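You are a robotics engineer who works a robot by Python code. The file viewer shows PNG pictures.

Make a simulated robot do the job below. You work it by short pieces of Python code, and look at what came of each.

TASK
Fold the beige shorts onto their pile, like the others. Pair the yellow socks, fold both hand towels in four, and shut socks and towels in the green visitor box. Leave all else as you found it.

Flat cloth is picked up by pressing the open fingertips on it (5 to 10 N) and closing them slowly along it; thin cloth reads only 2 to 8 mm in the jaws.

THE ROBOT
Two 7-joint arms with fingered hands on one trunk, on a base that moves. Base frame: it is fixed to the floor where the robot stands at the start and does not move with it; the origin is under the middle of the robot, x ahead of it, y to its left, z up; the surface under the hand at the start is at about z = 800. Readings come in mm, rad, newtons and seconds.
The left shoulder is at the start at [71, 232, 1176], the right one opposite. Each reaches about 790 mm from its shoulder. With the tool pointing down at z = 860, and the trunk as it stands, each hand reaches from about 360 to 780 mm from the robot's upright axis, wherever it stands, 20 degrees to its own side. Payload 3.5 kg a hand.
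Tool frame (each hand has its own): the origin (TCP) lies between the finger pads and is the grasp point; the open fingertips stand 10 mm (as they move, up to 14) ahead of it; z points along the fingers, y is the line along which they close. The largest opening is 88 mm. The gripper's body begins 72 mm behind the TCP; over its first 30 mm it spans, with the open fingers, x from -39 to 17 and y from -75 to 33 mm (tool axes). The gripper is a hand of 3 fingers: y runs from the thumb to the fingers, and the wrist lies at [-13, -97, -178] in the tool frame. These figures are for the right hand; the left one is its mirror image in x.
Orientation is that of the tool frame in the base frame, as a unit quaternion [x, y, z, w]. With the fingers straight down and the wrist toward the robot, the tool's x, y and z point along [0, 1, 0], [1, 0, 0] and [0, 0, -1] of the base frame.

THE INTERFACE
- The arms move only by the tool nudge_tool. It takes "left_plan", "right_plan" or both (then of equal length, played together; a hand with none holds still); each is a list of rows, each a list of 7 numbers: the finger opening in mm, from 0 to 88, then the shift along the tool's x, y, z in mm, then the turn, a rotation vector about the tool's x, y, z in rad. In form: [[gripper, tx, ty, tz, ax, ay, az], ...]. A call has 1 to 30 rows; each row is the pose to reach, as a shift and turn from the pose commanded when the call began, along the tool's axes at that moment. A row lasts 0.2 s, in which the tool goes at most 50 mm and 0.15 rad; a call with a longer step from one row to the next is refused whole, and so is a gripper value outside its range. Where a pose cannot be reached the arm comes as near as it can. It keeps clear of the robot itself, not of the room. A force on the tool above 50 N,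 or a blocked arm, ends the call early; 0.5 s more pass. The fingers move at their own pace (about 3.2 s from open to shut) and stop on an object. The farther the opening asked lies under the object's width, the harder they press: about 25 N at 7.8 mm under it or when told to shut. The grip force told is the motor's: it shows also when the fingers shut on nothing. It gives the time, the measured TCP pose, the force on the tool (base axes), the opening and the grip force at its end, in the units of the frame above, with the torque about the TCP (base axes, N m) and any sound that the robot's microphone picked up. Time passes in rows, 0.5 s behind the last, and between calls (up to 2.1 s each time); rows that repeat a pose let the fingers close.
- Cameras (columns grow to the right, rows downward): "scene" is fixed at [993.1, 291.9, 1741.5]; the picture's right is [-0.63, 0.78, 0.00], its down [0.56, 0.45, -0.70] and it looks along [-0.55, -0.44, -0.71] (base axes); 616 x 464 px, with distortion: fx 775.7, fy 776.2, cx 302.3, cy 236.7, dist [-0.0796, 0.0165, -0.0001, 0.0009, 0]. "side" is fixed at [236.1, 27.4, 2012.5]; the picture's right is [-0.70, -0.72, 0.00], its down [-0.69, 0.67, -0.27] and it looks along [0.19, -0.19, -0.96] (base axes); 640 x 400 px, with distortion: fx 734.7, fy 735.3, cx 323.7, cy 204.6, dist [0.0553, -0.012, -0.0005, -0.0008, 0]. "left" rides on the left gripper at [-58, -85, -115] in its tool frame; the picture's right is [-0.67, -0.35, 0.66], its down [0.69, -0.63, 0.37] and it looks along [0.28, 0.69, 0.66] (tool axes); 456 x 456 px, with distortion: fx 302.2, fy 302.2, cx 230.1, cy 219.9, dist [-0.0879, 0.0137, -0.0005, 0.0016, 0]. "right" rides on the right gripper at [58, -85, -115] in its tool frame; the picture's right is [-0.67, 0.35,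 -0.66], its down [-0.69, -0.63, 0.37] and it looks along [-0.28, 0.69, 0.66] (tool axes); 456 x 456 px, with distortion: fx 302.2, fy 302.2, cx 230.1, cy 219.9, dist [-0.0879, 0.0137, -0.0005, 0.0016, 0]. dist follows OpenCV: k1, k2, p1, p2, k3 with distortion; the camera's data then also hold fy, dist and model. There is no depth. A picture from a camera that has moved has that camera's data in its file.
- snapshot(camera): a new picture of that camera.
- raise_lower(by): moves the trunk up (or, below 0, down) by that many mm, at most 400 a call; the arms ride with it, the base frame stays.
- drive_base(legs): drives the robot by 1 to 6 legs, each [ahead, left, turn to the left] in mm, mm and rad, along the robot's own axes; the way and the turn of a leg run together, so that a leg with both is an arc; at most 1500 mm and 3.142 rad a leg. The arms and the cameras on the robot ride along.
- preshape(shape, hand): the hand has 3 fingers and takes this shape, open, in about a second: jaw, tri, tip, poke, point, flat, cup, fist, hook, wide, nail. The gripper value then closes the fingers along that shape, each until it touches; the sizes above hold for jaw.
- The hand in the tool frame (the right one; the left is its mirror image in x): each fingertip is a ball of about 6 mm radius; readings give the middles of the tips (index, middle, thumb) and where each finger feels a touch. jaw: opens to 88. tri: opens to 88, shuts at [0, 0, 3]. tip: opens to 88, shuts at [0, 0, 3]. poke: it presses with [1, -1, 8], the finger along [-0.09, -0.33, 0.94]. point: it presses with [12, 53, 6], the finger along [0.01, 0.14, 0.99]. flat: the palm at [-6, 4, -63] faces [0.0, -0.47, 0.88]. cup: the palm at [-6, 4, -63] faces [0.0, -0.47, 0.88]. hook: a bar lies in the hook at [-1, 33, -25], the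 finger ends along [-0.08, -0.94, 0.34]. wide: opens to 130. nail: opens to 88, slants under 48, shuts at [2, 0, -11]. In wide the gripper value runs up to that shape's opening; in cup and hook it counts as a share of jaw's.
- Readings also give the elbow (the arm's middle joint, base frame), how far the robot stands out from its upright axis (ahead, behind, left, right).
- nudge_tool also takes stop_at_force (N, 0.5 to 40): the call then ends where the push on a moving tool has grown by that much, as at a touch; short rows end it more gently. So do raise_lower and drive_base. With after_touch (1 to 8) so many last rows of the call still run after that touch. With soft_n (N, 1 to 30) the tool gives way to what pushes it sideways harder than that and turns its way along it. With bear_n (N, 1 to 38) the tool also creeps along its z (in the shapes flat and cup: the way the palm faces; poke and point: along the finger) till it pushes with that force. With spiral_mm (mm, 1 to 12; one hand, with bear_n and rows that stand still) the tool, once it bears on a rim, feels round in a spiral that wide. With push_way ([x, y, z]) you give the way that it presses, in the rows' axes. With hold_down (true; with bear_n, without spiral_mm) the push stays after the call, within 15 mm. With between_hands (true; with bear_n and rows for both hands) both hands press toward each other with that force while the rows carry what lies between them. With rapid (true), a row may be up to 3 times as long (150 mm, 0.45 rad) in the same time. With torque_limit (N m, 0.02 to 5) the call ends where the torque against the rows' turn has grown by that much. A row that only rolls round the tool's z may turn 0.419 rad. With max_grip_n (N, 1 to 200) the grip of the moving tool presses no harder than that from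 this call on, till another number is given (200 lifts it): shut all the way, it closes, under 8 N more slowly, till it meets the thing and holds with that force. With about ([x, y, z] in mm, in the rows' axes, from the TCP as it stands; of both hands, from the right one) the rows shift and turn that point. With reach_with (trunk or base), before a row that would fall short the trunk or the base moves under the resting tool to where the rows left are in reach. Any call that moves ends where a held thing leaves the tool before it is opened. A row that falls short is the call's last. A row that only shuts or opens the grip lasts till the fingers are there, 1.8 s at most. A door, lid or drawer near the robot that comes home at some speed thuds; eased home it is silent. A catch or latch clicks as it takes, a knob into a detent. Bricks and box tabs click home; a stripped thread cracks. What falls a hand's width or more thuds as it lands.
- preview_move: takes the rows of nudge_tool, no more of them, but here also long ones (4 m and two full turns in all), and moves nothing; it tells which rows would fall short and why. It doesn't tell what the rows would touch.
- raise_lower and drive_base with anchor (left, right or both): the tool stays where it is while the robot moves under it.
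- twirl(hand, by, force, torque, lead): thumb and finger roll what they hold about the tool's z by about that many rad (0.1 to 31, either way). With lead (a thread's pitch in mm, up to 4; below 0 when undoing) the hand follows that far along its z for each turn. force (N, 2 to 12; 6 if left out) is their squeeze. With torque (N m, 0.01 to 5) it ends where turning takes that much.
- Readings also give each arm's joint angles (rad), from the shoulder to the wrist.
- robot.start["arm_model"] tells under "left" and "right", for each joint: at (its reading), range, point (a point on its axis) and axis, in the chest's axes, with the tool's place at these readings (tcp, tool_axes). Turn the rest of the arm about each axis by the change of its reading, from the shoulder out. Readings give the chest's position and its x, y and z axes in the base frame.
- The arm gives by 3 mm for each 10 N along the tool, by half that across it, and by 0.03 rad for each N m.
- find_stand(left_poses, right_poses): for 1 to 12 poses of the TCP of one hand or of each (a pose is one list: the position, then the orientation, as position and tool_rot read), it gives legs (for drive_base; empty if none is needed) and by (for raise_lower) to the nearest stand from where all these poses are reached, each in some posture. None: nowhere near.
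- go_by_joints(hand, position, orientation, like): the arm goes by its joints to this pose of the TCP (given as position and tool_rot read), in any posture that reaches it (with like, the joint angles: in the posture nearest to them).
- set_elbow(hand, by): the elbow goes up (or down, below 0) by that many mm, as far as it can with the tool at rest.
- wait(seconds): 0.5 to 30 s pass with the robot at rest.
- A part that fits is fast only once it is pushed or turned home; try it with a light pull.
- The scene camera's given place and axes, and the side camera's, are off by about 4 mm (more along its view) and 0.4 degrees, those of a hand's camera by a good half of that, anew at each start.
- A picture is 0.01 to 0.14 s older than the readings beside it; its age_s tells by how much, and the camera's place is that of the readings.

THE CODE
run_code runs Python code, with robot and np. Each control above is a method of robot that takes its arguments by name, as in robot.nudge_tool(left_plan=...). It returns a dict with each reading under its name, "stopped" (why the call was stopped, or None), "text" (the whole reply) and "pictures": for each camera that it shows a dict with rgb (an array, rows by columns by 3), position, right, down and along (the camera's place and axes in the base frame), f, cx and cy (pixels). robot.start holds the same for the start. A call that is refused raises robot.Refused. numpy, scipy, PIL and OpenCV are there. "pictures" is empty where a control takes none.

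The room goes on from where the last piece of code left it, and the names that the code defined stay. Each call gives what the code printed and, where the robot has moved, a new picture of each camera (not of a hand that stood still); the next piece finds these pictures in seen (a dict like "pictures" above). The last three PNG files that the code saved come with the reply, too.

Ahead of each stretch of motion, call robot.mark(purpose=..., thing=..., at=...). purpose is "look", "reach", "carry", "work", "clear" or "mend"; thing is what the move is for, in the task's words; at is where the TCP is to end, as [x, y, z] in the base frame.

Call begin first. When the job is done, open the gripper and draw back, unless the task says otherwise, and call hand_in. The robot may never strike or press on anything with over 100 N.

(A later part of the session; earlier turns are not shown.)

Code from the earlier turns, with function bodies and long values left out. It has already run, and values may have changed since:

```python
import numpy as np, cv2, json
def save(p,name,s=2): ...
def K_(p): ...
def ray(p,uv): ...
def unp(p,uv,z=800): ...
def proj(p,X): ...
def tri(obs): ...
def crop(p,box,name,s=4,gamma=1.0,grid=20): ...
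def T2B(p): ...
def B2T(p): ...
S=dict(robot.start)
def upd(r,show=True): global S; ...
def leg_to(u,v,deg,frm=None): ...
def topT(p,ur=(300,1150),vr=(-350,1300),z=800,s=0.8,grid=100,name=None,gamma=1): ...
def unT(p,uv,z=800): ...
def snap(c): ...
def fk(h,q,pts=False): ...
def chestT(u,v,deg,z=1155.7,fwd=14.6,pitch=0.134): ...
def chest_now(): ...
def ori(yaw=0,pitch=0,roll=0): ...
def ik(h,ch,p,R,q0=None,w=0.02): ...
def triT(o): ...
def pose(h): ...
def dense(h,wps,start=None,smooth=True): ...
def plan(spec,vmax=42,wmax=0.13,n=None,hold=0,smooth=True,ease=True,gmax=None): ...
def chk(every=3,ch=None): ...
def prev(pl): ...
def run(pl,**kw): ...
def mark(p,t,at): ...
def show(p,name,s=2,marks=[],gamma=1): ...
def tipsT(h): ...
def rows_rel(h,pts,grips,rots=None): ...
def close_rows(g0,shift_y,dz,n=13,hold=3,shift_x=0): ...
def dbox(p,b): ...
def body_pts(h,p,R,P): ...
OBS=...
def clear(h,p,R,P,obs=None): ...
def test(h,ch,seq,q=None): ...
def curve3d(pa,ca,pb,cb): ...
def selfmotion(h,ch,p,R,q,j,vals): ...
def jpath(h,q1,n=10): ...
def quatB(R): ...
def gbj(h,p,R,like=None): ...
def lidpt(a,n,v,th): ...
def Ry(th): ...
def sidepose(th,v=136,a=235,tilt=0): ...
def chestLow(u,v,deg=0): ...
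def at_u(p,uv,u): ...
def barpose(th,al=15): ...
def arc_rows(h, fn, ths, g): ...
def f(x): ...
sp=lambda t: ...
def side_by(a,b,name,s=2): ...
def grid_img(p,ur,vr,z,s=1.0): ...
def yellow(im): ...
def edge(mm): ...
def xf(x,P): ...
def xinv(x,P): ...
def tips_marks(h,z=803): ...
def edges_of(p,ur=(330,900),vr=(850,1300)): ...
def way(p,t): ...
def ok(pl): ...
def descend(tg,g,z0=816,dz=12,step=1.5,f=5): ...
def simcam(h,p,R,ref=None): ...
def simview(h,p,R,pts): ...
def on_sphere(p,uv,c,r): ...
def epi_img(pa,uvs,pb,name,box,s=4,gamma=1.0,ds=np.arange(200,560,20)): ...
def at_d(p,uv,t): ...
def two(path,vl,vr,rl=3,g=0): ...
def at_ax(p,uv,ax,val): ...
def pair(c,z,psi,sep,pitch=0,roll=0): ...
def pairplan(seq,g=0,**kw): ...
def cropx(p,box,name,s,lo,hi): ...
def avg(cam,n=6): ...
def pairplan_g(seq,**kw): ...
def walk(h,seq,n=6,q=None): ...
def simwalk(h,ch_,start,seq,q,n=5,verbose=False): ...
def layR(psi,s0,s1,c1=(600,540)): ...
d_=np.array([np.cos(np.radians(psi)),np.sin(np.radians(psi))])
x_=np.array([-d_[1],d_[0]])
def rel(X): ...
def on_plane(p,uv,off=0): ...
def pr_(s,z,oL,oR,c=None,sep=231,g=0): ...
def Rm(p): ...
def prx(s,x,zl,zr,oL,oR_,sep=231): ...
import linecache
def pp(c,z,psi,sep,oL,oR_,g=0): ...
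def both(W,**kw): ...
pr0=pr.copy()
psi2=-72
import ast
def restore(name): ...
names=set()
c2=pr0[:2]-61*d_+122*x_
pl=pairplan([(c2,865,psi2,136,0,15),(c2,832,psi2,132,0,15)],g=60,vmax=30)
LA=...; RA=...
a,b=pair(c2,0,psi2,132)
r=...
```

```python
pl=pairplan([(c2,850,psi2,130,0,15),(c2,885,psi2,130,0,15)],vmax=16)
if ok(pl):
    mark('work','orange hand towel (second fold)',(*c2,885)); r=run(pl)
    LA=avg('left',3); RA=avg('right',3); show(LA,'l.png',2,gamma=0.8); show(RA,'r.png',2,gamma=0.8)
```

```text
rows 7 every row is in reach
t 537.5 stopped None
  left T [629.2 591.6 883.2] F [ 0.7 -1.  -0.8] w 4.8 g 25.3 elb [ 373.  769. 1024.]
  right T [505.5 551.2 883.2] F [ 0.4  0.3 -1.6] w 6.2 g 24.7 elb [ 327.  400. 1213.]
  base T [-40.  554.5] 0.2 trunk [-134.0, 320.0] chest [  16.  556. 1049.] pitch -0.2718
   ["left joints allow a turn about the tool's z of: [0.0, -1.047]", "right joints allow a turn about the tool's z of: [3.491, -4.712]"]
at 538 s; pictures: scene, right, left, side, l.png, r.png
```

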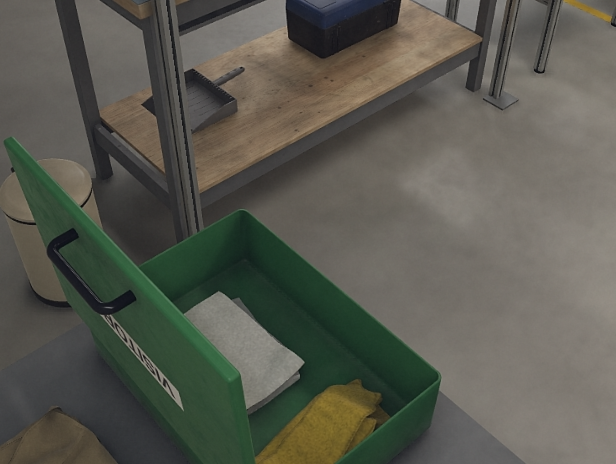

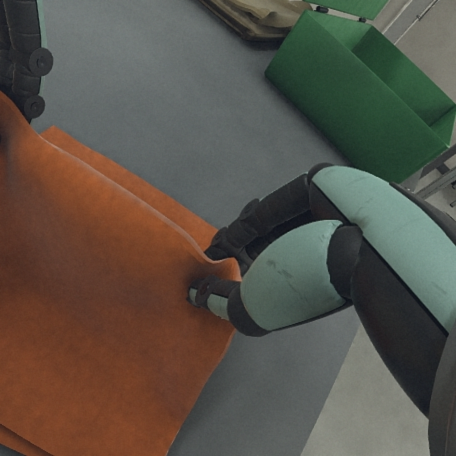

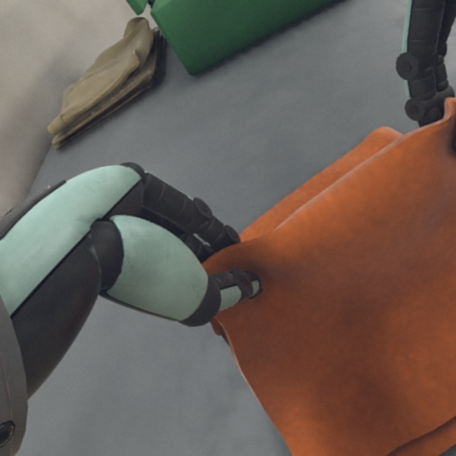

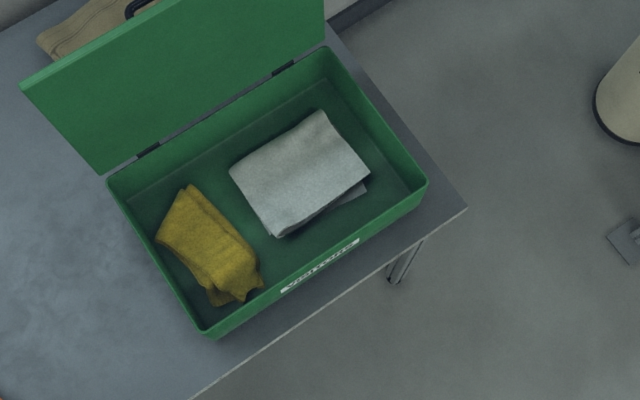

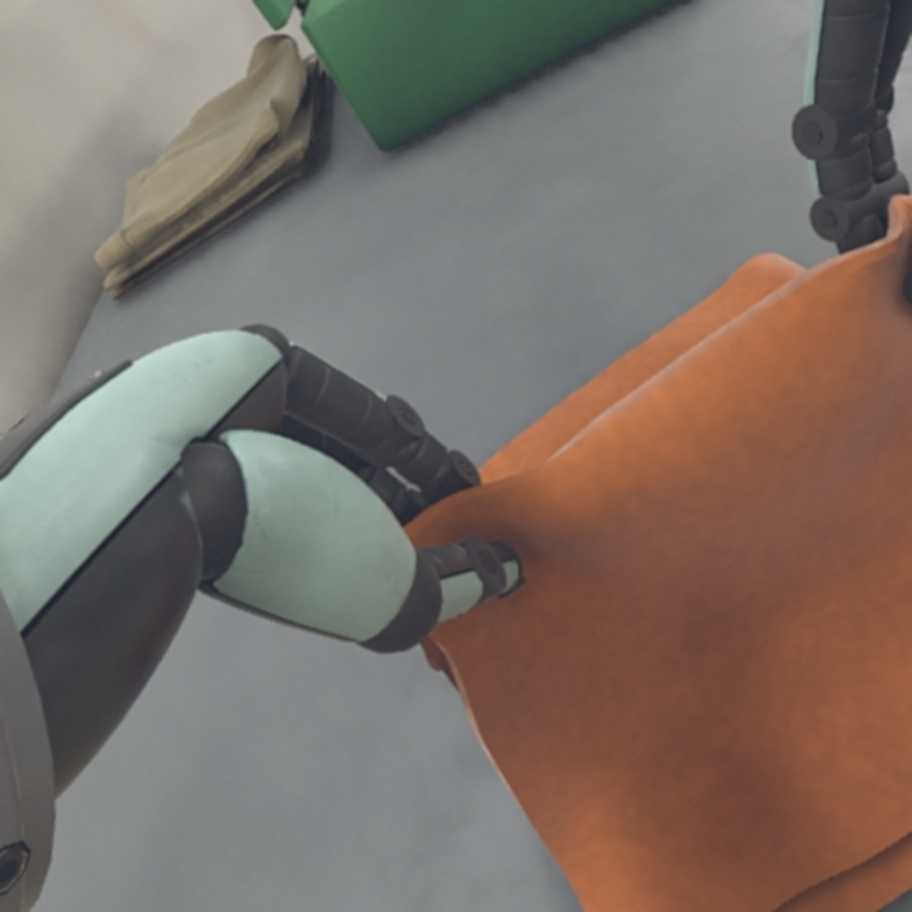

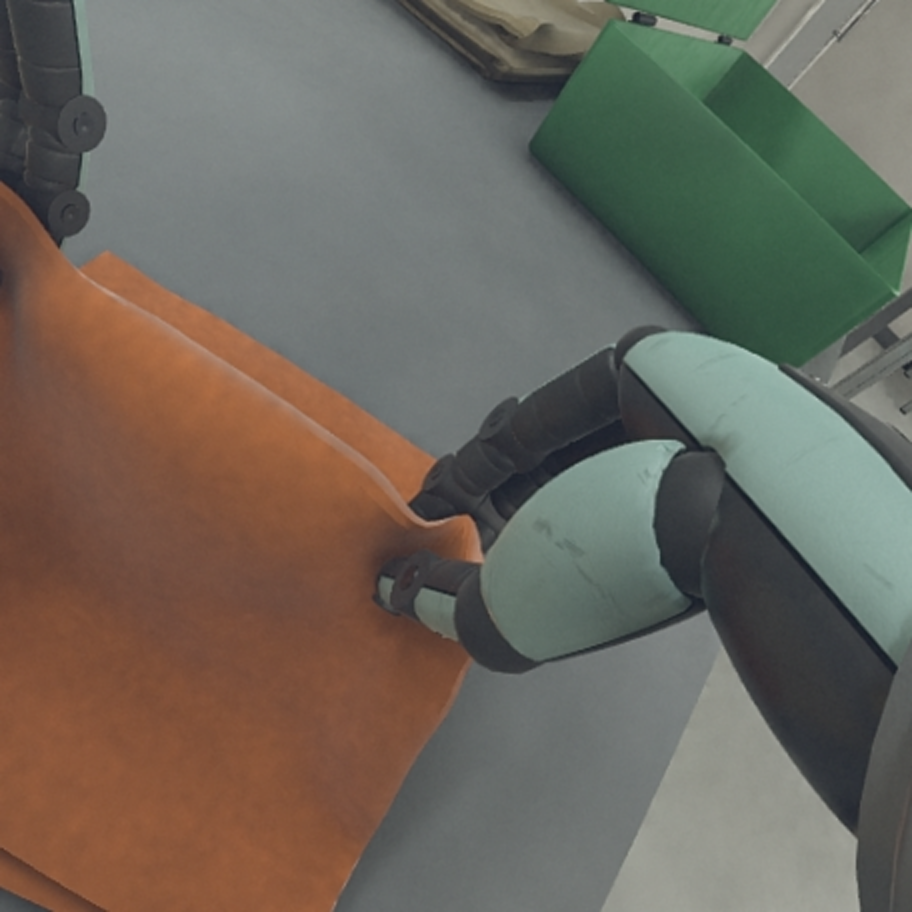

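```python
print(OBS)
seqT=[((560,572),960,-62,130,-3,15),((500,562),1015,-34,130,-12,15),((430,550),1025,-10,130,-22,15),((385,545),1010,0,130,-28,15)]
pl=pairplan(seqT,vmax=28,wmax=0.11); ok(pl); chk(6)
qs={}
for h in ('left','right'):
    q=np.array(S[h+'_joint angles'])
    for p_,r_ in zip(*plan.traj[h]): q,e,er,P=ik(h,chest_now(),p_,r_.as_matrix(),q)
    qs[h]=q
for bu in (-40,0):
    ch_=chestLow(bu,-103); print('base',bu)
    for i,h in enumerate(('left','right')):
        test(h,ch_,[pair((u,-112),z,0,130,pt,15)[i] for u,z,pt in [(385,985,-30),(436,960,-30),(490,925,-28),(540,895,-24),(590,872,-18),(635,860,-12)]],qs[h])
```

```text
{'box': (array([ 416., -268.,  800.]), array([705., 155., 934.])), 'table': (array([ 372., -330.,  770.]), array([1115., 1335.,  800.])), 'wall': (array([ 1112., -3000.,     0.]), array([1500., 3000., 3000.])), 'lid': (array([ 705., -268.,  920.]), array([ 780.,  155., 1215.]))}
rows 16 every row is in reach
left 0 [629. 593. 891.] err 0.0 [ 1.69  0.31 -0.39  0.43  1.93 -1.87 -0.22] el [ 376.  767. 1031.] wr [ 654.  702. 1060.]
left 6 [ 570.  613. 1003.] err 0.0 [ 1.63  0.63 -0.55  1.24  2.06 -2.01  0.87] el [ 369.  860. 1036.] wr [ 561.  705. 1184.]
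left 12 [ 438.  614. 1025.] err 0.0 [ 1.8   0.95 -0.88  1.85  2.33 -2.02  1.96] el [ 340.  928. 1107.] wr [ 422.  676. 1218.]
left 15 [ 385.  610. 1010.] err 0.0 [ 1.85  1.02 -0.96  2.03  2.4  -1.96  2.25] el [ 330.  939. 1122.] wr [ 378.  668. 1204.]
right 0 [505. 551. 891.] err 0.0 [ 2.44  0.37 -2.06  1.58 -1.89  1.68 -0.82] el [ 329.  398. 1216.] wr [ 420.  623. 1061.]
right 6 [ 480.  520. 1003.] err 0.0 [ 2.6   0.82 -1.94  1.88 -1.84  1.49 -1.25] el [ 285.  277. 1279.] wr [ 391.  527. 1185.]
right 12 [ 417.  486. 1025.] err 0.0 [ 2.53  1.18 -1.81  2.03 -1.55  1.33 -1.94] el [ 258.  176. 1254.] wr [ 382.  432. 1218.]
right 15 [ 385.  480. 1010.] err 0.0 [ 2.48  1.22 -1.78  2.08 -1.46  1.33 -2.12] el [ 259.  163. 1243.] wr [ 379.  422. 1204.]
base -40
left [385. -47. 985.] err 0.0 0.0 [ 1.78  1.02 -0.96  2.05  2.36 -1.93  2.24] el [ 332.  284. 1104.] wr [ 385.   11. 1179.] {'box': (44, 'hand1')}
left [436. -47. 960.] err 0.0 0.0 [ 1.71  0.94 -0.96  1.88  2.26 -1.94  2.09] el [ 342.  272. 1078.] wr [ 436.   11. 1154.] {'box': (16, 'hand0')}
left [490. -47. 925.] err 0.0 0.0 [ 1.62  0.86 -0.95  1.7   2.1  -1.9   1.92] el [ 351.  256. 1048.] wr [ 483.   11. 1119.] {'box': (-13, 'hand1')}
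left [540. -47. 895.] err 0.0 0.0 [ 1.57  0.77 -0.94  1.53  1.92 -1.82  1.75] el [ 357.  239. 1024.] wr [ 520.   11. 1088.] {'box': (-20, 'hand2')}
left [590. -47. 872.] err 0.0 0.0 [ 1.54  0.7  -0.93  1.37  1.72 -1.69  1.57] el [ 361.  221. 1008.] wr [ 550.   11. 1062.] {'box': (-20, 'hand2'), 'lid': (55, 'hand2')}
left [635. -47. 860.] err 0.0 0.0 [ 1.54  0.63 -0.92  1.21  1.56 -1.54  1.41] el [ 365.  202. 1002.] wr [ 575.   11. 1045.] {'box': (-24, 'hand3'), 'lid': (17, 'hand2')}
right [ 385. -177.  985.] err 0.0 0.0 [ 2.43  1.19 -1.8   2.08 -1.46  1.28 -2.1 ] el [ 268. -492. 1233.] wr [ 385. -235. 1179.] {'box': (44, 'hand1')}
right [ 436. -177.  960.] err 0.0 0.0 [ 2.33  1.11 -1.82  1.91 -1.47  1.24 -2.2 ] el [ 292. -476. 1217.] wr [ 436. -235. 1154.] {'box': (16, 'hand0')}
right [ 490. -177.  925.] err 0.0 0.0 [ 2.23  1.01 -1.85  1.73 -1.49  1.17 -2.28] el [ 317. -458. 1193.] wr [ 484. -235. 1119.] {'box': (-13, 'hand1')}
right [ 540. -177.  895.] err 0.0 0.0 [ 2.15  0.93 -1.85  1.57 -1.53  1.09 -2.33] el [ 336. -441. 1170.] wr [ 520. -235. 1088.] {'box': (-20, 'hand2')}
right [ 590. -177.  872.] err 0.0 0.0 [ 2.07  0.85 -1.86  1.41 -1.57  0.99 -2.35] el [ 350. -424. 1147.] wr [ 550. -235. 1062.] {'box': (-20, 'hand2'), 'lid': (55, 'hand2')}
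right [ 635. -177.  860.] err 0.0 0.0 [ 2.02  0.77 -1.85  1.25 -1.6   0.9  -2.38] el [ 361. -408. 1128.] wr [ 575. -235. 1045.] {'box': (-24, 'hand3'), 'lid': (17, 'hand2')}
base 0
left [385. -47. 985.] err 0.0 0.0 [ 1.81  1.05 -0.96  2.19  2.39 -1.9   2.34] el [ 366.  290. 1114.] wr [ 385.   11. 1179.] {'box': (44, 'hand1')}
left [436. -47. 960.] err 0.0 0.0 [ 1.72  1.   -0.97  2.04  2.28 -1.91  2.2 ] el [ 375.  283. 1085.] wr [ 436.   11. 1154.] {'box': (16, 'hand0')}
left [490. -47. 925.] err 0.0 0.0 [ 1.62  0.92 -0.97  1.88  2.12 -1.89  2.04] el [ 383.  272. 1053.] wr [ 483.   11. 1119.] {'box': (-13, 'hand1')}
left [540. -47. 895.] err 0.0 0.0 [ 1.55  0.84 -0.95  1.73  1.94 -1.83  1.88] el [ 388.  259. 1026.] wr [ 520.   11. 1088.] {'box': (-20, 'hand2')}
left [590. -47. 872.] err 0.0 0.0 [ 1.5   0.77 -0.94  1.59  1.73 -1.72  1.72] el [ 392.  245. 1006.] wr [ 550.   11. 1062.] {'box': (-20, 'hand2'), 'lid': (55, 'hand2')}
left [635. -47. 860.] err 0.0 0.0 [ 1.49  0.71 -0.93  1.46  1.56 -1.6   1.57] el [396. 230. 996.] wr [ 575.   11. 1045.] {'box': (-24, 'hand3'), 'lid': (17, 'hand2')}
right [ 385. -177.  985.] err 0.0 0.0 [ 2.47  1.24 -1.78  2.23 -1.47  1.27 -1.98] el [ 295. -502. 1238.] wr [ 385. -235. 1179.] {'box': (44, 'hand1')}
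right [ 436. -177.  960.] err 0.0 0.0 [ 2.37  1.16 -1.82  2.07 -1.5   1.22 -2.08] el [ 319. -488. 1223.] wr [ 436. -235. 1154.] {'box': (16, 'hand0')}
right [ 490. -177.  925.] err 0.0 0.0 [ 2.27  1.08 -1.85  1.91 -1.54  1.14 -2.14] el [ 344. -472. 1202.] wr [ 484. -235. 1119.] {'box': (-13, 'hand1')}
right [ 540. -177.  895.] err 0.0 0.0 [ 2.19  1.   -1.87  1.76 -1.59  1.05 -2.17] el [ 363. -457. 1182.] wr [ 520. -235. 1088.] {'box': (-20, 'hand2')}
right [ 590. -177.  872.] err 0.0 0.0 [ 2.12  0.93 -1.88  1.62 -1.66  0.95 -2.17] el [ 378. -443. 1162.] wr [ 550. -235. 1062.] {'box': (-20, 'hand2'), 'lid': (55, 'hand2')}
right [ 635. -177.  860.] err 0.0 0.0 [ 2.07  0.86 -1.89  1.49 -1.72  0.87 -2.17] el [ 389. -429. 1146.] wr [ 575. -235. 1045.] {'box': (-24, 'hand3'), 'lid': (17, 'hand2')}
at 538 s; pictures: scene, side
```

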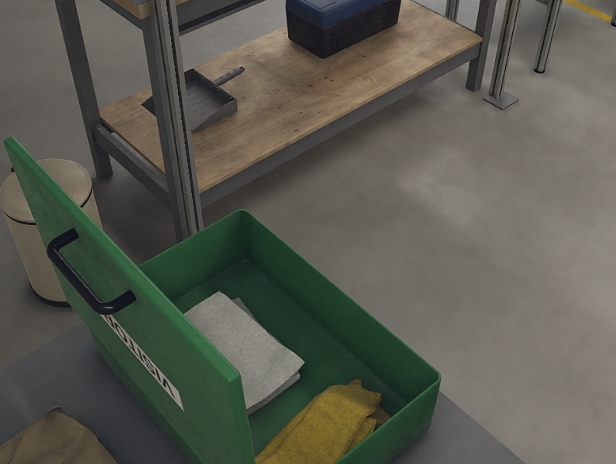

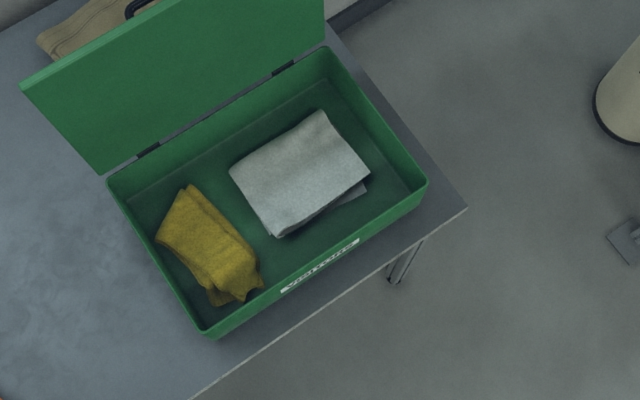

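```python
seqT=[((558,566),960,-62,130,-3,15),((495,525),1015,-34,130,-12,15),((415,465),1025,-10,130,-22,15),((353,422),1010,0,130,-28,15)]
pl=pairplan(seqT,vmax=28,wmax=0.11); ok(pl); chk(6)
for h in ('left','right'):
    q=np.array(S[h+'_joint angles'])
    for p_,r_ in zip(*plan.traj[h]): q,e,er,P=ik(h,chest_now(),p_,r_.as_matrix(),q)
    qs[h]=q
ch_=chestLow(-8,20)
for i,h in enumerate(('left','right')):
    test(h,ch_,[pair((u,-112),z,0,130,pt,15)[i] for u,z,pt in [(385,985,-30),(436,960,-30),(490,925,-28),(540,895,-24),(590,872,-18),(635,860,-12)]],qs[h])
```

```text
rows 17 every row is in reach
left 0 [629. 593. 891.] err 0.0 [ 1.69  0.31 -0.39  0.43  1.93 -1.87 -0.22] el [ 376.  767. 1031.] wr [ 654.  702. 1060.]
left 6 [ 566.  588. 1004.] err 0.0 [ 1.65  0.58 -0.57  1.24  2.03 -1.99  0.9 ] el [ 372.  844. 1038.] wr [ 557.  679. 1185.]
left 12 [ 423.  527. 1025.] err 0.0 [ 1.91  0.72 -0.96  1.76  2.26 -1.99  2.09] el [ 364.  856. 1119.] wr [ 407.  589. 1218.]
left 16 [ 353.  487. 1010.] err 0.0 [ 2.03  0.65 -1.07  1.88  2.32 -1.91  2.47] el [ 363.  826. 1144.] wr [ 346.  545. 1204.]
right 0 [505. 550. 891.] err 0.0 [ 2.44  0.37 -2.06  1.58 -1.89  1.68 -0.82] el [ 329.  398. 1216.] wr [ 420.  622. 1061.]
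right 6 [ 476.  496. 1004.] err 0.0 [ 2.62  0.9  -1.97  1.95 -1.85  1.47 -1.26] el [ 277.  255. 1281.] wr [ 387.  503. 1186.]
right 12 [ 402.  399. 1025.] err 0.0 [ 2.61  1.46 -1.94  2.15 -1.57  1.38 -2.13] el [ 203.  110. 1235.] wr [ 367.  346. 1218.]
right 16 [ 353.  357. 1010.] err 0.0 [ 2.62  1.66 -1.97  2.25 -1.51  1.48 -2.44] el [ 167.   74. 1206.] wr [ 347.  299. 1204.]
left [385. -47. 985.] err 0.0 0.0 [ 1.96  0.65 -1.08  1.9   2.28 -1.88  2.46] el [ 400.  293. 1124.] wr [ 385.   11. 1179.] {'box': (44, 'hand1')}
left [436. -47. 960.] err 0.0 0.0 [ 1.87  0.62 -1.08  1.75  2.19 -1.89  2.3 ] el [ 405.  291. 1094.] wr [ 436.   11. 1154.] {'box': (16, 'hand0')}
left [490. -47. 925.] err 0.0 0.0 [ 1.78  0.56 -1.08  1.59  2.04 -1.86  2.12] el [ 408.  283. 1063.] wr [ 483.   11. 1119.] {'box': (-13, 'hand1')}
left [540. -47. 895.] err 0.0 0.0 [ 1.73  0.5  -1.07  1.43  1.87 -1.78  1.95] el [ 409.  272. 1040.] wr [ 520.   11. 1088.] {'box': (-20, 'hand2')}
left [590. -47. 872.] err 0.0 0.0 [ 1.69  0.45 -1.07  1.28  1.68 -1.65  1.78] el [ 408.  259. 1025.] wr [ 550.   11. 1062.] {'box': (-20, 'hand2'), 'lid': (55, 'hand2')}
left [635. -47. 860.] err 0.0 0.0 [ 1.69  0.39 -1.08  1.12  1.53 -1.51  1.62] el [ 408.  243. 1019.] wr [ 575.   11. 1045.] {'box': (-24, 'hand3'), 'lid': (17, 'hand2')}
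right [ 385. -177.  985.] err 0.0 0.0 [ 2.56  1.63 -2.    2.25 -1.51  1.41 -2.41] el [ 206. -459. 1203.] wr [ 385. -235. 1179.] {'box': (44, 'hand1')}
right [ 436. -177.  960.] err 0.0 0.0 [ 2.44  1.5  -2.01  2.09 -1.49  1.3  -2.46] el [ 242. -440. 1205.] wr [ 436. -235. 1154.] {'box': (16, 'hand0')}
right [ 490. -177.  925.] err 0.0 0.0 [ 2.31  1.38 -2.01  1.93 -1.48  1.16 -2.49] el [ 278. -421. 1195.] wr [ 484. -235. 1119.] {'box': (-13, 'hand1')}
right [ 540. -177.  895.] err 0.0 0.0 [ 2.2   1.28 -2.    1.78 -1.49  1.04 -2.51] el [ 306. -404. 1180.] wr [ 520. -235. 1088.] {'box': (-20, 'hand2')}
right [ 590. -177.  872.] err 0.0 0.0 [ 2.11  1.19 -1.98  1.64 -1.51  0.91 -2.5 ] el [ 329. -389. 1163.] wr [ 550. -235. 1062.] {'box': (-20, 'hand2'), 'lid': (55, 'hand2')}
right [ 635. -177.  860.] err 0.0 0.0 [ 2.04  1.12 -1.95  1.5  -1.53  0.8  -2.5 ] el [ 346. -375. 1147.] wr [ 575. -235. 1045.] {'box': (-24, 'hand3'), 'lid': (17, 'hand2')}
at 538 s; pictures: scene, side
```

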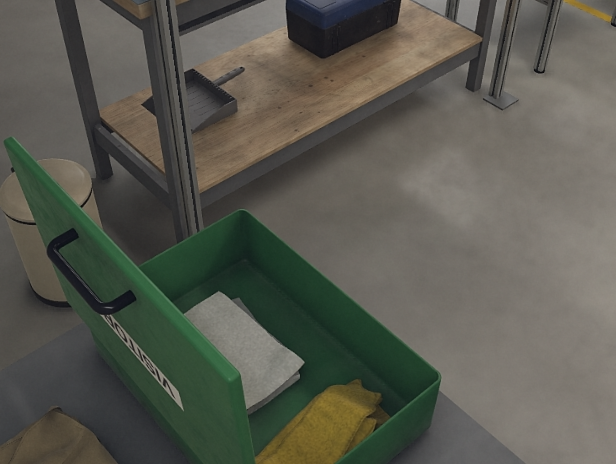

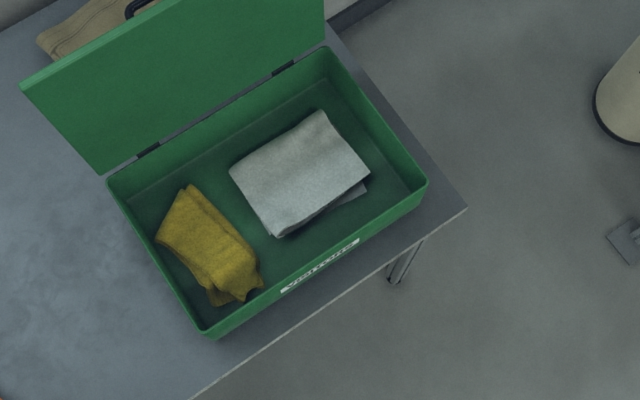

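```python
seqT=[((558,568),960,-62,130,-3,15),((500,535),1015,-33,130,-12,15),((425,485),1027,-8,130,-22,15),((362,443),1012,3.1,130,-28,15)]
pl=pairplan(seqT,vmax=26,wmax=0.10)
if ok(pl):
    mark('work','orange hand towel (second fold)',(362,443,1012)); r=run(pl)
    print(S['left_fingertips'],S['right_fingertips'])
    LA=avg('left',3); RA=avg('right',3); show(LA,'l.png',2,gamma=0.8); show(RA,'r.png',2,gamma=0.8)
```

```text
rows 19 every row is in reach
t 542.5 stopped None
  left T [ 355.2  507.7 1011.6] F [ 0.4 -1.  -0.3] w 3.3 g 25.0 elb [ 356.  847. 1149.]
  right T [ 365.2  377.8 1011.1] F [-1.4  2.6  0. ] w 2.7 g 25.2 elb [ 187.   88. 1215.]
  base T [-40.  554.5] 0.2 trunk [-134.0, 320.0] chest [  15.  555. 1048.] pitch -0.2711
   ["left joints allow a turn about the tool's z of: [2.443, -0.698]", "right joints allow a turn about the tool's z of: [5.585, -0.524]"]
[[-5.0, 7.0, 4.0], [9.3, 8.4, 3.1], [3.5, -6.7, 1.9]] [[3.8, 7.3, 2.6], [-10.2, 4.5, 1.0], [7.5, -7.5, 2.3]]
at 544 s; pictures: scene, right, left, side, l.png, r.png
```

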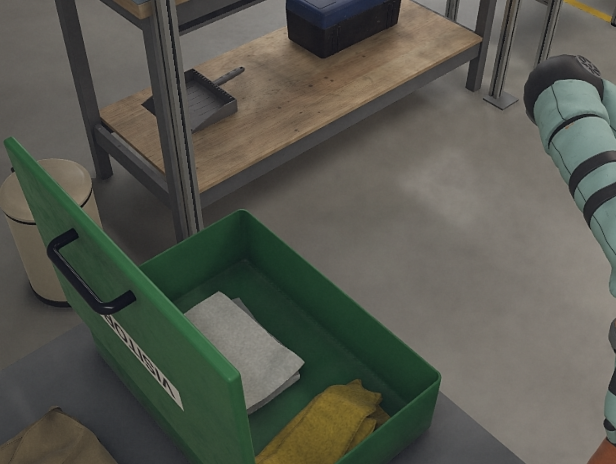

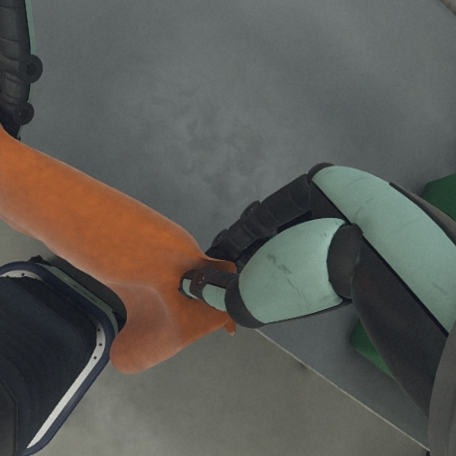

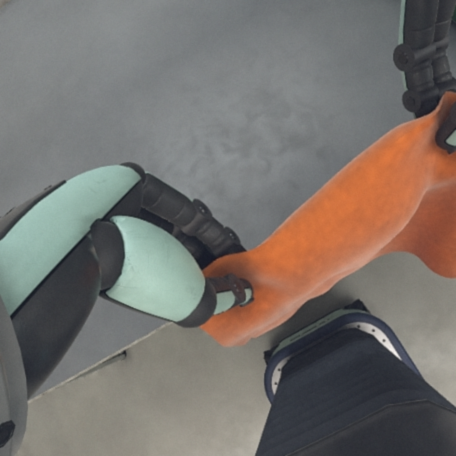

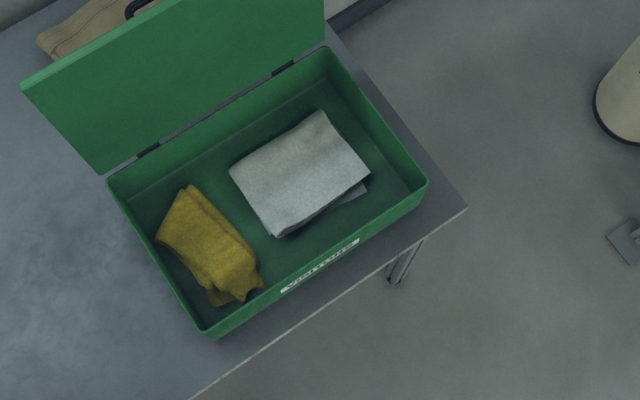

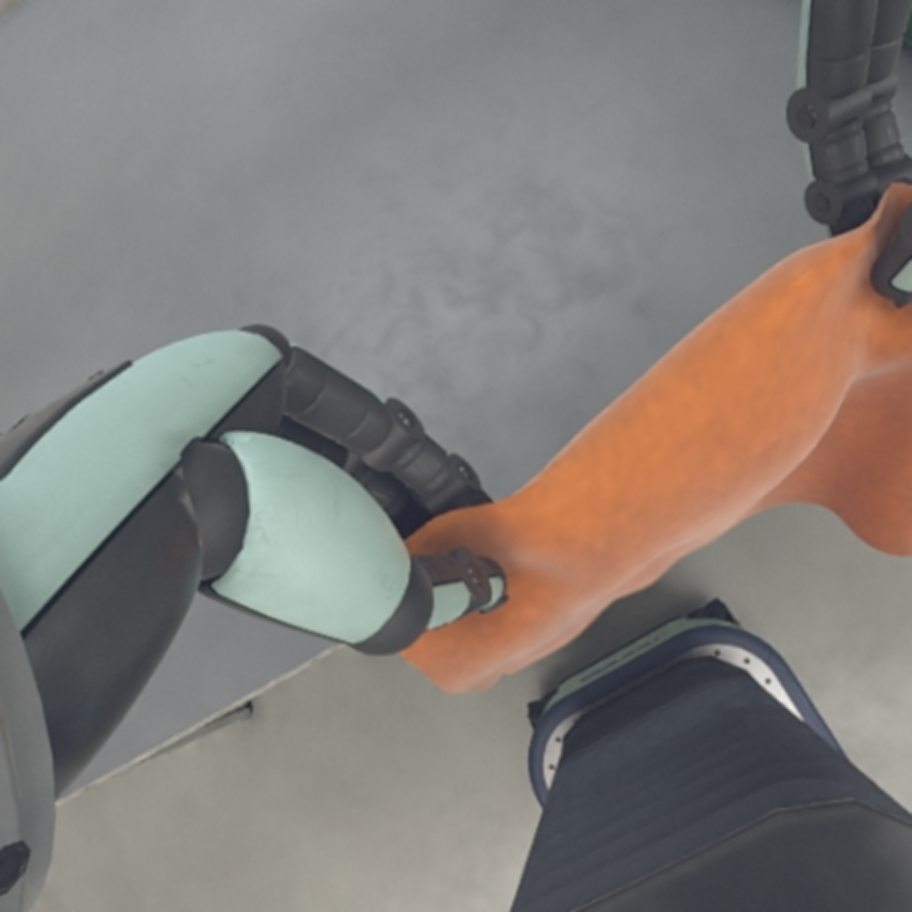

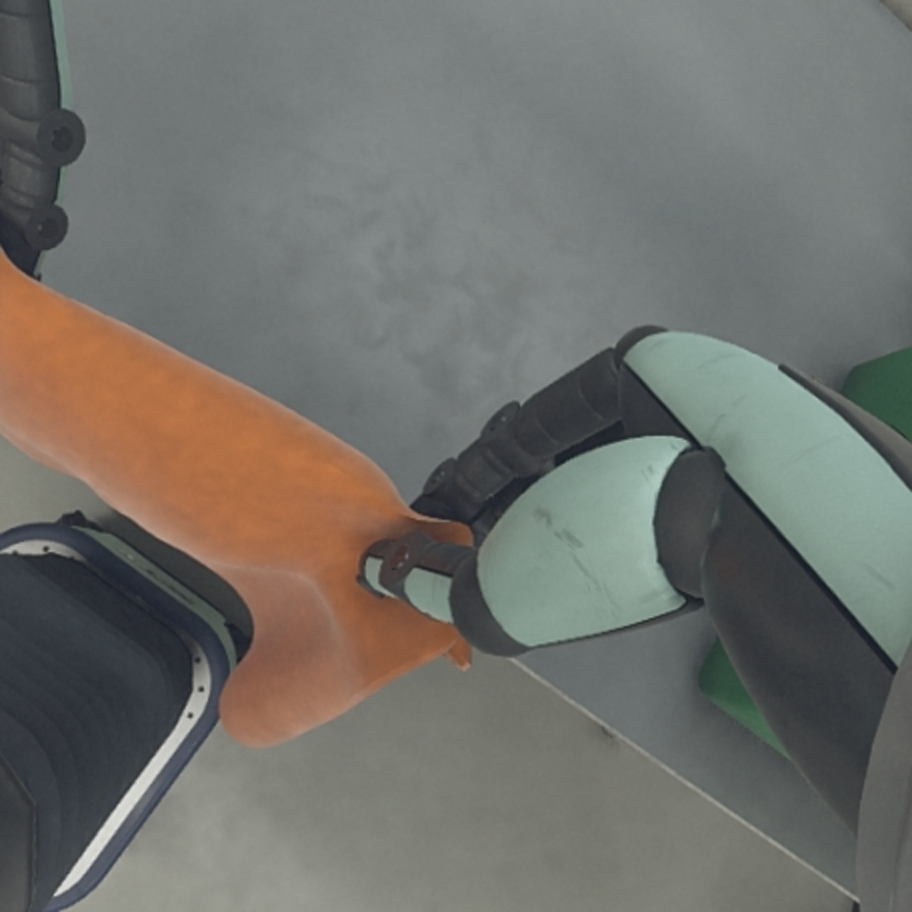

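```python
print([unT(RA,(233,332),z).round() for z in (870,900,950)],[unT(RA,(125,372),z).round() for z in (870,900,950)])
mark('carry','orange hand towel to the green visitor box',(385,-112,1012))
r=upd(robot.drive_base(legs=[leg_to(-10,20,-2.9)]))
print(S['left_fingertips'],S['right_fingertips'])
sc=avg('scene',3); sd=avg('side',3); crop(sc,(230,130,480,380),'a.png',4,0.7); crop(sd,(240,140,480,380),'b.png',4,0.7)
```

```text
[array([347., 310., 870.]), array([347., 319., 900.]), array([347., 335., 950.])] [array([264., 372., 870.]), array([272., 375., 900.]), array([286., 381., 950.])]
t 547.2 stopped None
  left T [ 381.1  -45.1 1011.5] F [ 0.3 -0.4 -1.1] w 3.3 g 24.9 elb [ 402.  295. 1149.]
  right T [ 383.3 -175.5 1010.8] F [-2.2  0.3 -1.1] w 2.7 g 25.2 elb [ 188. -454. 1214.]
  base T [-9.1 25.8] -3.1 trunk [-134.0, 321.0] chest [  44.   22. 1048.] pitch -0.2713
[[-5.0, 7.0, 4.0], [9.3, 8.4, 3.1], [3.5, -6.7, 1.9]] [[3.8, 7.3, 2.6], [-10.2, 4.5, 1.0], [7.5, -7.5, 2.3]]
at 548 s; pictures: scene, right, left, side, a.png, b.png
```

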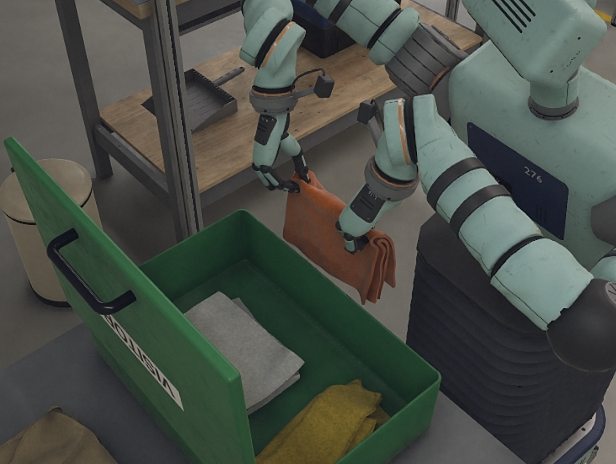

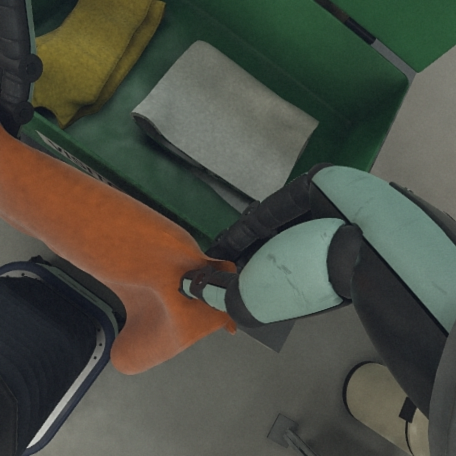

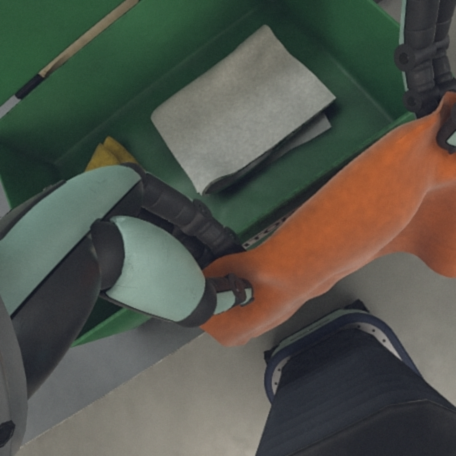

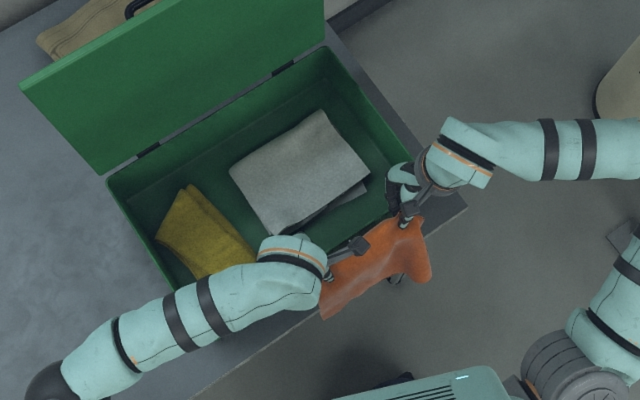

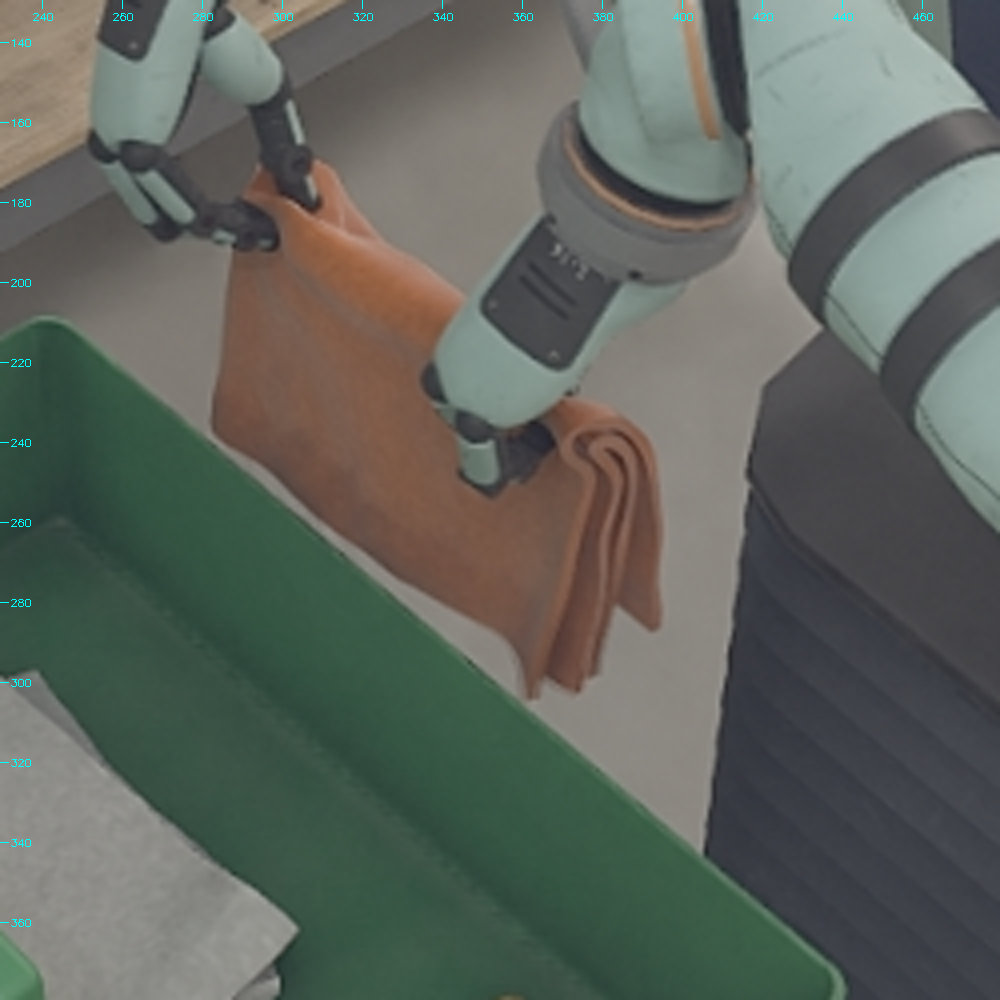

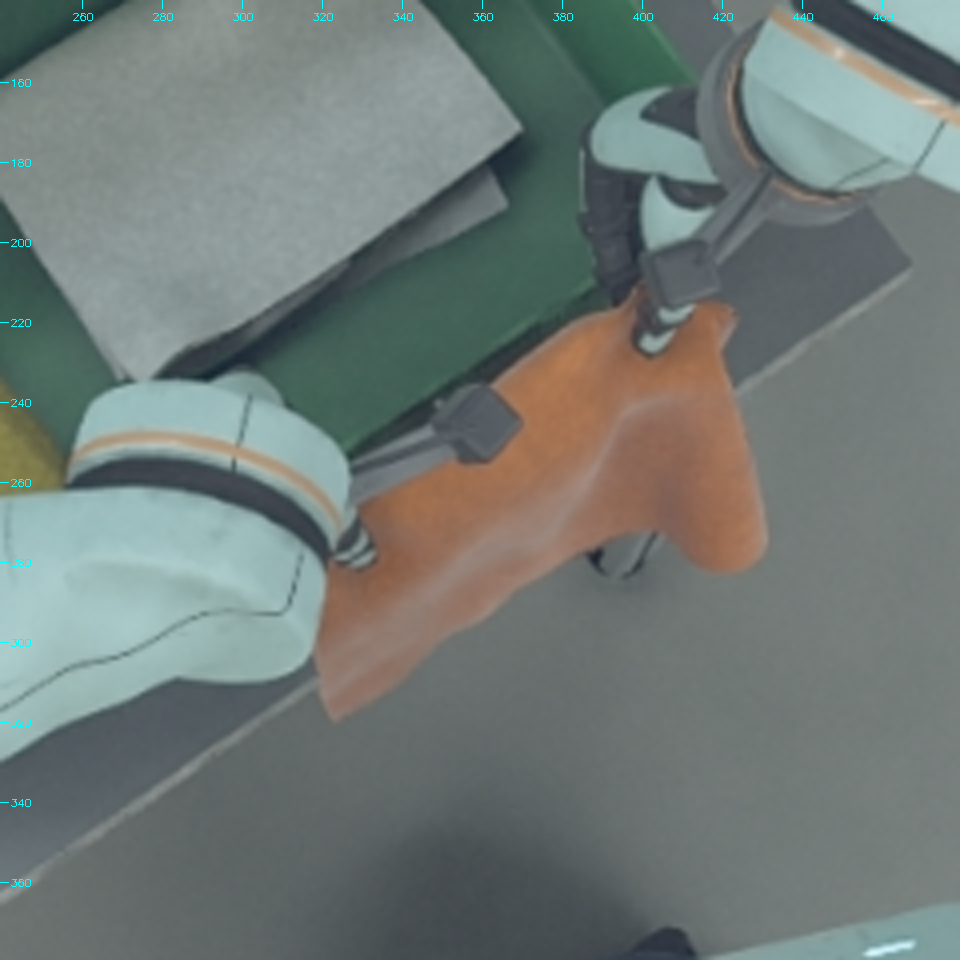

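```python
LA=avg('left',3); RA=avg('right',3)
for nm,a,b in [('near L',(200,192),(133,113)),('far L',(152,117),(200,42)),('far R',(266,25),(318,120)),('near R',(335,98),(258,203))]:
    print(nm,triT([(LA,a),(RA,b)]))
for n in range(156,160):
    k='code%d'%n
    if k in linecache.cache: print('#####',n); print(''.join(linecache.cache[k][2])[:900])
```

```text
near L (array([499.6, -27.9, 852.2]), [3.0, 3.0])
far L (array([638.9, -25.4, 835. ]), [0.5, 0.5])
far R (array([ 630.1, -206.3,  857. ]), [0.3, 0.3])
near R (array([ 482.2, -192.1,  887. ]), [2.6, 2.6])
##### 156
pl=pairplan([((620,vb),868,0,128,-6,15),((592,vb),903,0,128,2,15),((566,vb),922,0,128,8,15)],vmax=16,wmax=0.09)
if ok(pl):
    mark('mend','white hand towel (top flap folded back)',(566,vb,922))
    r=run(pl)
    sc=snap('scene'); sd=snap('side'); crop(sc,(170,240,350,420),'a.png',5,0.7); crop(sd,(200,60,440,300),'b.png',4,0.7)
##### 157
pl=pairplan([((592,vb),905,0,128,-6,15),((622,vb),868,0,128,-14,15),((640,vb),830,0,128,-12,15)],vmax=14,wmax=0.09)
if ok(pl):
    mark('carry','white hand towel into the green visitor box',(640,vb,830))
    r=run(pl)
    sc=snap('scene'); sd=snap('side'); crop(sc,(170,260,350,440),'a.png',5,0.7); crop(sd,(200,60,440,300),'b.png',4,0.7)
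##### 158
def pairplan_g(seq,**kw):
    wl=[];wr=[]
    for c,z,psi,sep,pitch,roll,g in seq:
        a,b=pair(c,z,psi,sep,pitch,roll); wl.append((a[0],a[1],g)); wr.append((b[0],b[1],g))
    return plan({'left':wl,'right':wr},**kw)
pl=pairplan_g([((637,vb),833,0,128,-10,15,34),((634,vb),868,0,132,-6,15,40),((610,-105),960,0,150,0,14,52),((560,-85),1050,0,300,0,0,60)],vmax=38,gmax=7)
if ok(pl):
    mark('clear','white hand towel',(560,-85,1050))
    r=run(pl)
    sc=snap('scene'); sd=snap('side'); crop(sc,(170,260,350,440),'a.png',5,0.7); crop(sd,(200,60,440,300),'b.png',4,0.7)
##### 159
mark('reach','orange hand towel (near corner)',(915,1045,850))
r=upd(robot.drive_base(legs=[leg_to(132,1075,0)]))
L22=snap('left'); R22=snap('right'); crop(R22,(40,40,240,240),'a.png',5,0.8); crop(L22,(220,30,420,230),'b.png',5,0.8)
at 548 s; pictures: none, as the robot has not moved
```

```python
print(triT([(sc,(304,362)),(sd,(276,238))]),triT([(sc,(219,292)),(sd,(370,172))]))
vb=-112
pl=pairplan([((405,vb),990,0,130,-30,15),((445,vb),966,0,130,-30,15),((492,vb),938,0,130,-28,15),((542,vb),908,0,130,-25,15),((590,vb),884,0,130,-20,15),((632,vb),862,0,130,-14,15)],vmax=17,wmax=0.09)
if ok(pl):
    mark('carry','orange hand towel into the green visitor box',(632,vb,862)); r=run(pl)
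    sc=avg('scene',3); sd=avg('side',3); crop(sc,(170,240,370,440),'a.png',5,0.7); crop(sd,(200,60,440,300),'b.png',4,0.7)
```

```text
(array([499.6, -23.6, 835.9]), [1.3, 1.3]) (array([ 507. , -217.6,  825.1]), [1.0, 1.0])
rows 20 every row is in reach
t 552.7 stopped None
  left T [632.3 -45.6 862.6] F [-0.8 -0.3 -0.4] w 3.5 g 24.8 elb [ 416.  252. 1017.]
  right T [ 632.  -175.9  862.3] F [-3.1  2.  -0.2] w 1.7 g 25.0 elb [ 335. -367. 1142.]
  base T [-9.2 26. ] -3.1 trunk [-134.0, 321.0] chest [  45.   23. 1048.] pitch -0.2731
   ["left joints allow a turn about the tool's z of: [1.571, -0.873]", "right joints allow a turn about the tool's z of: [1.571, -0.175]"]
at 553 s; pictures: scene, right, left, side, a.png, b.png
```

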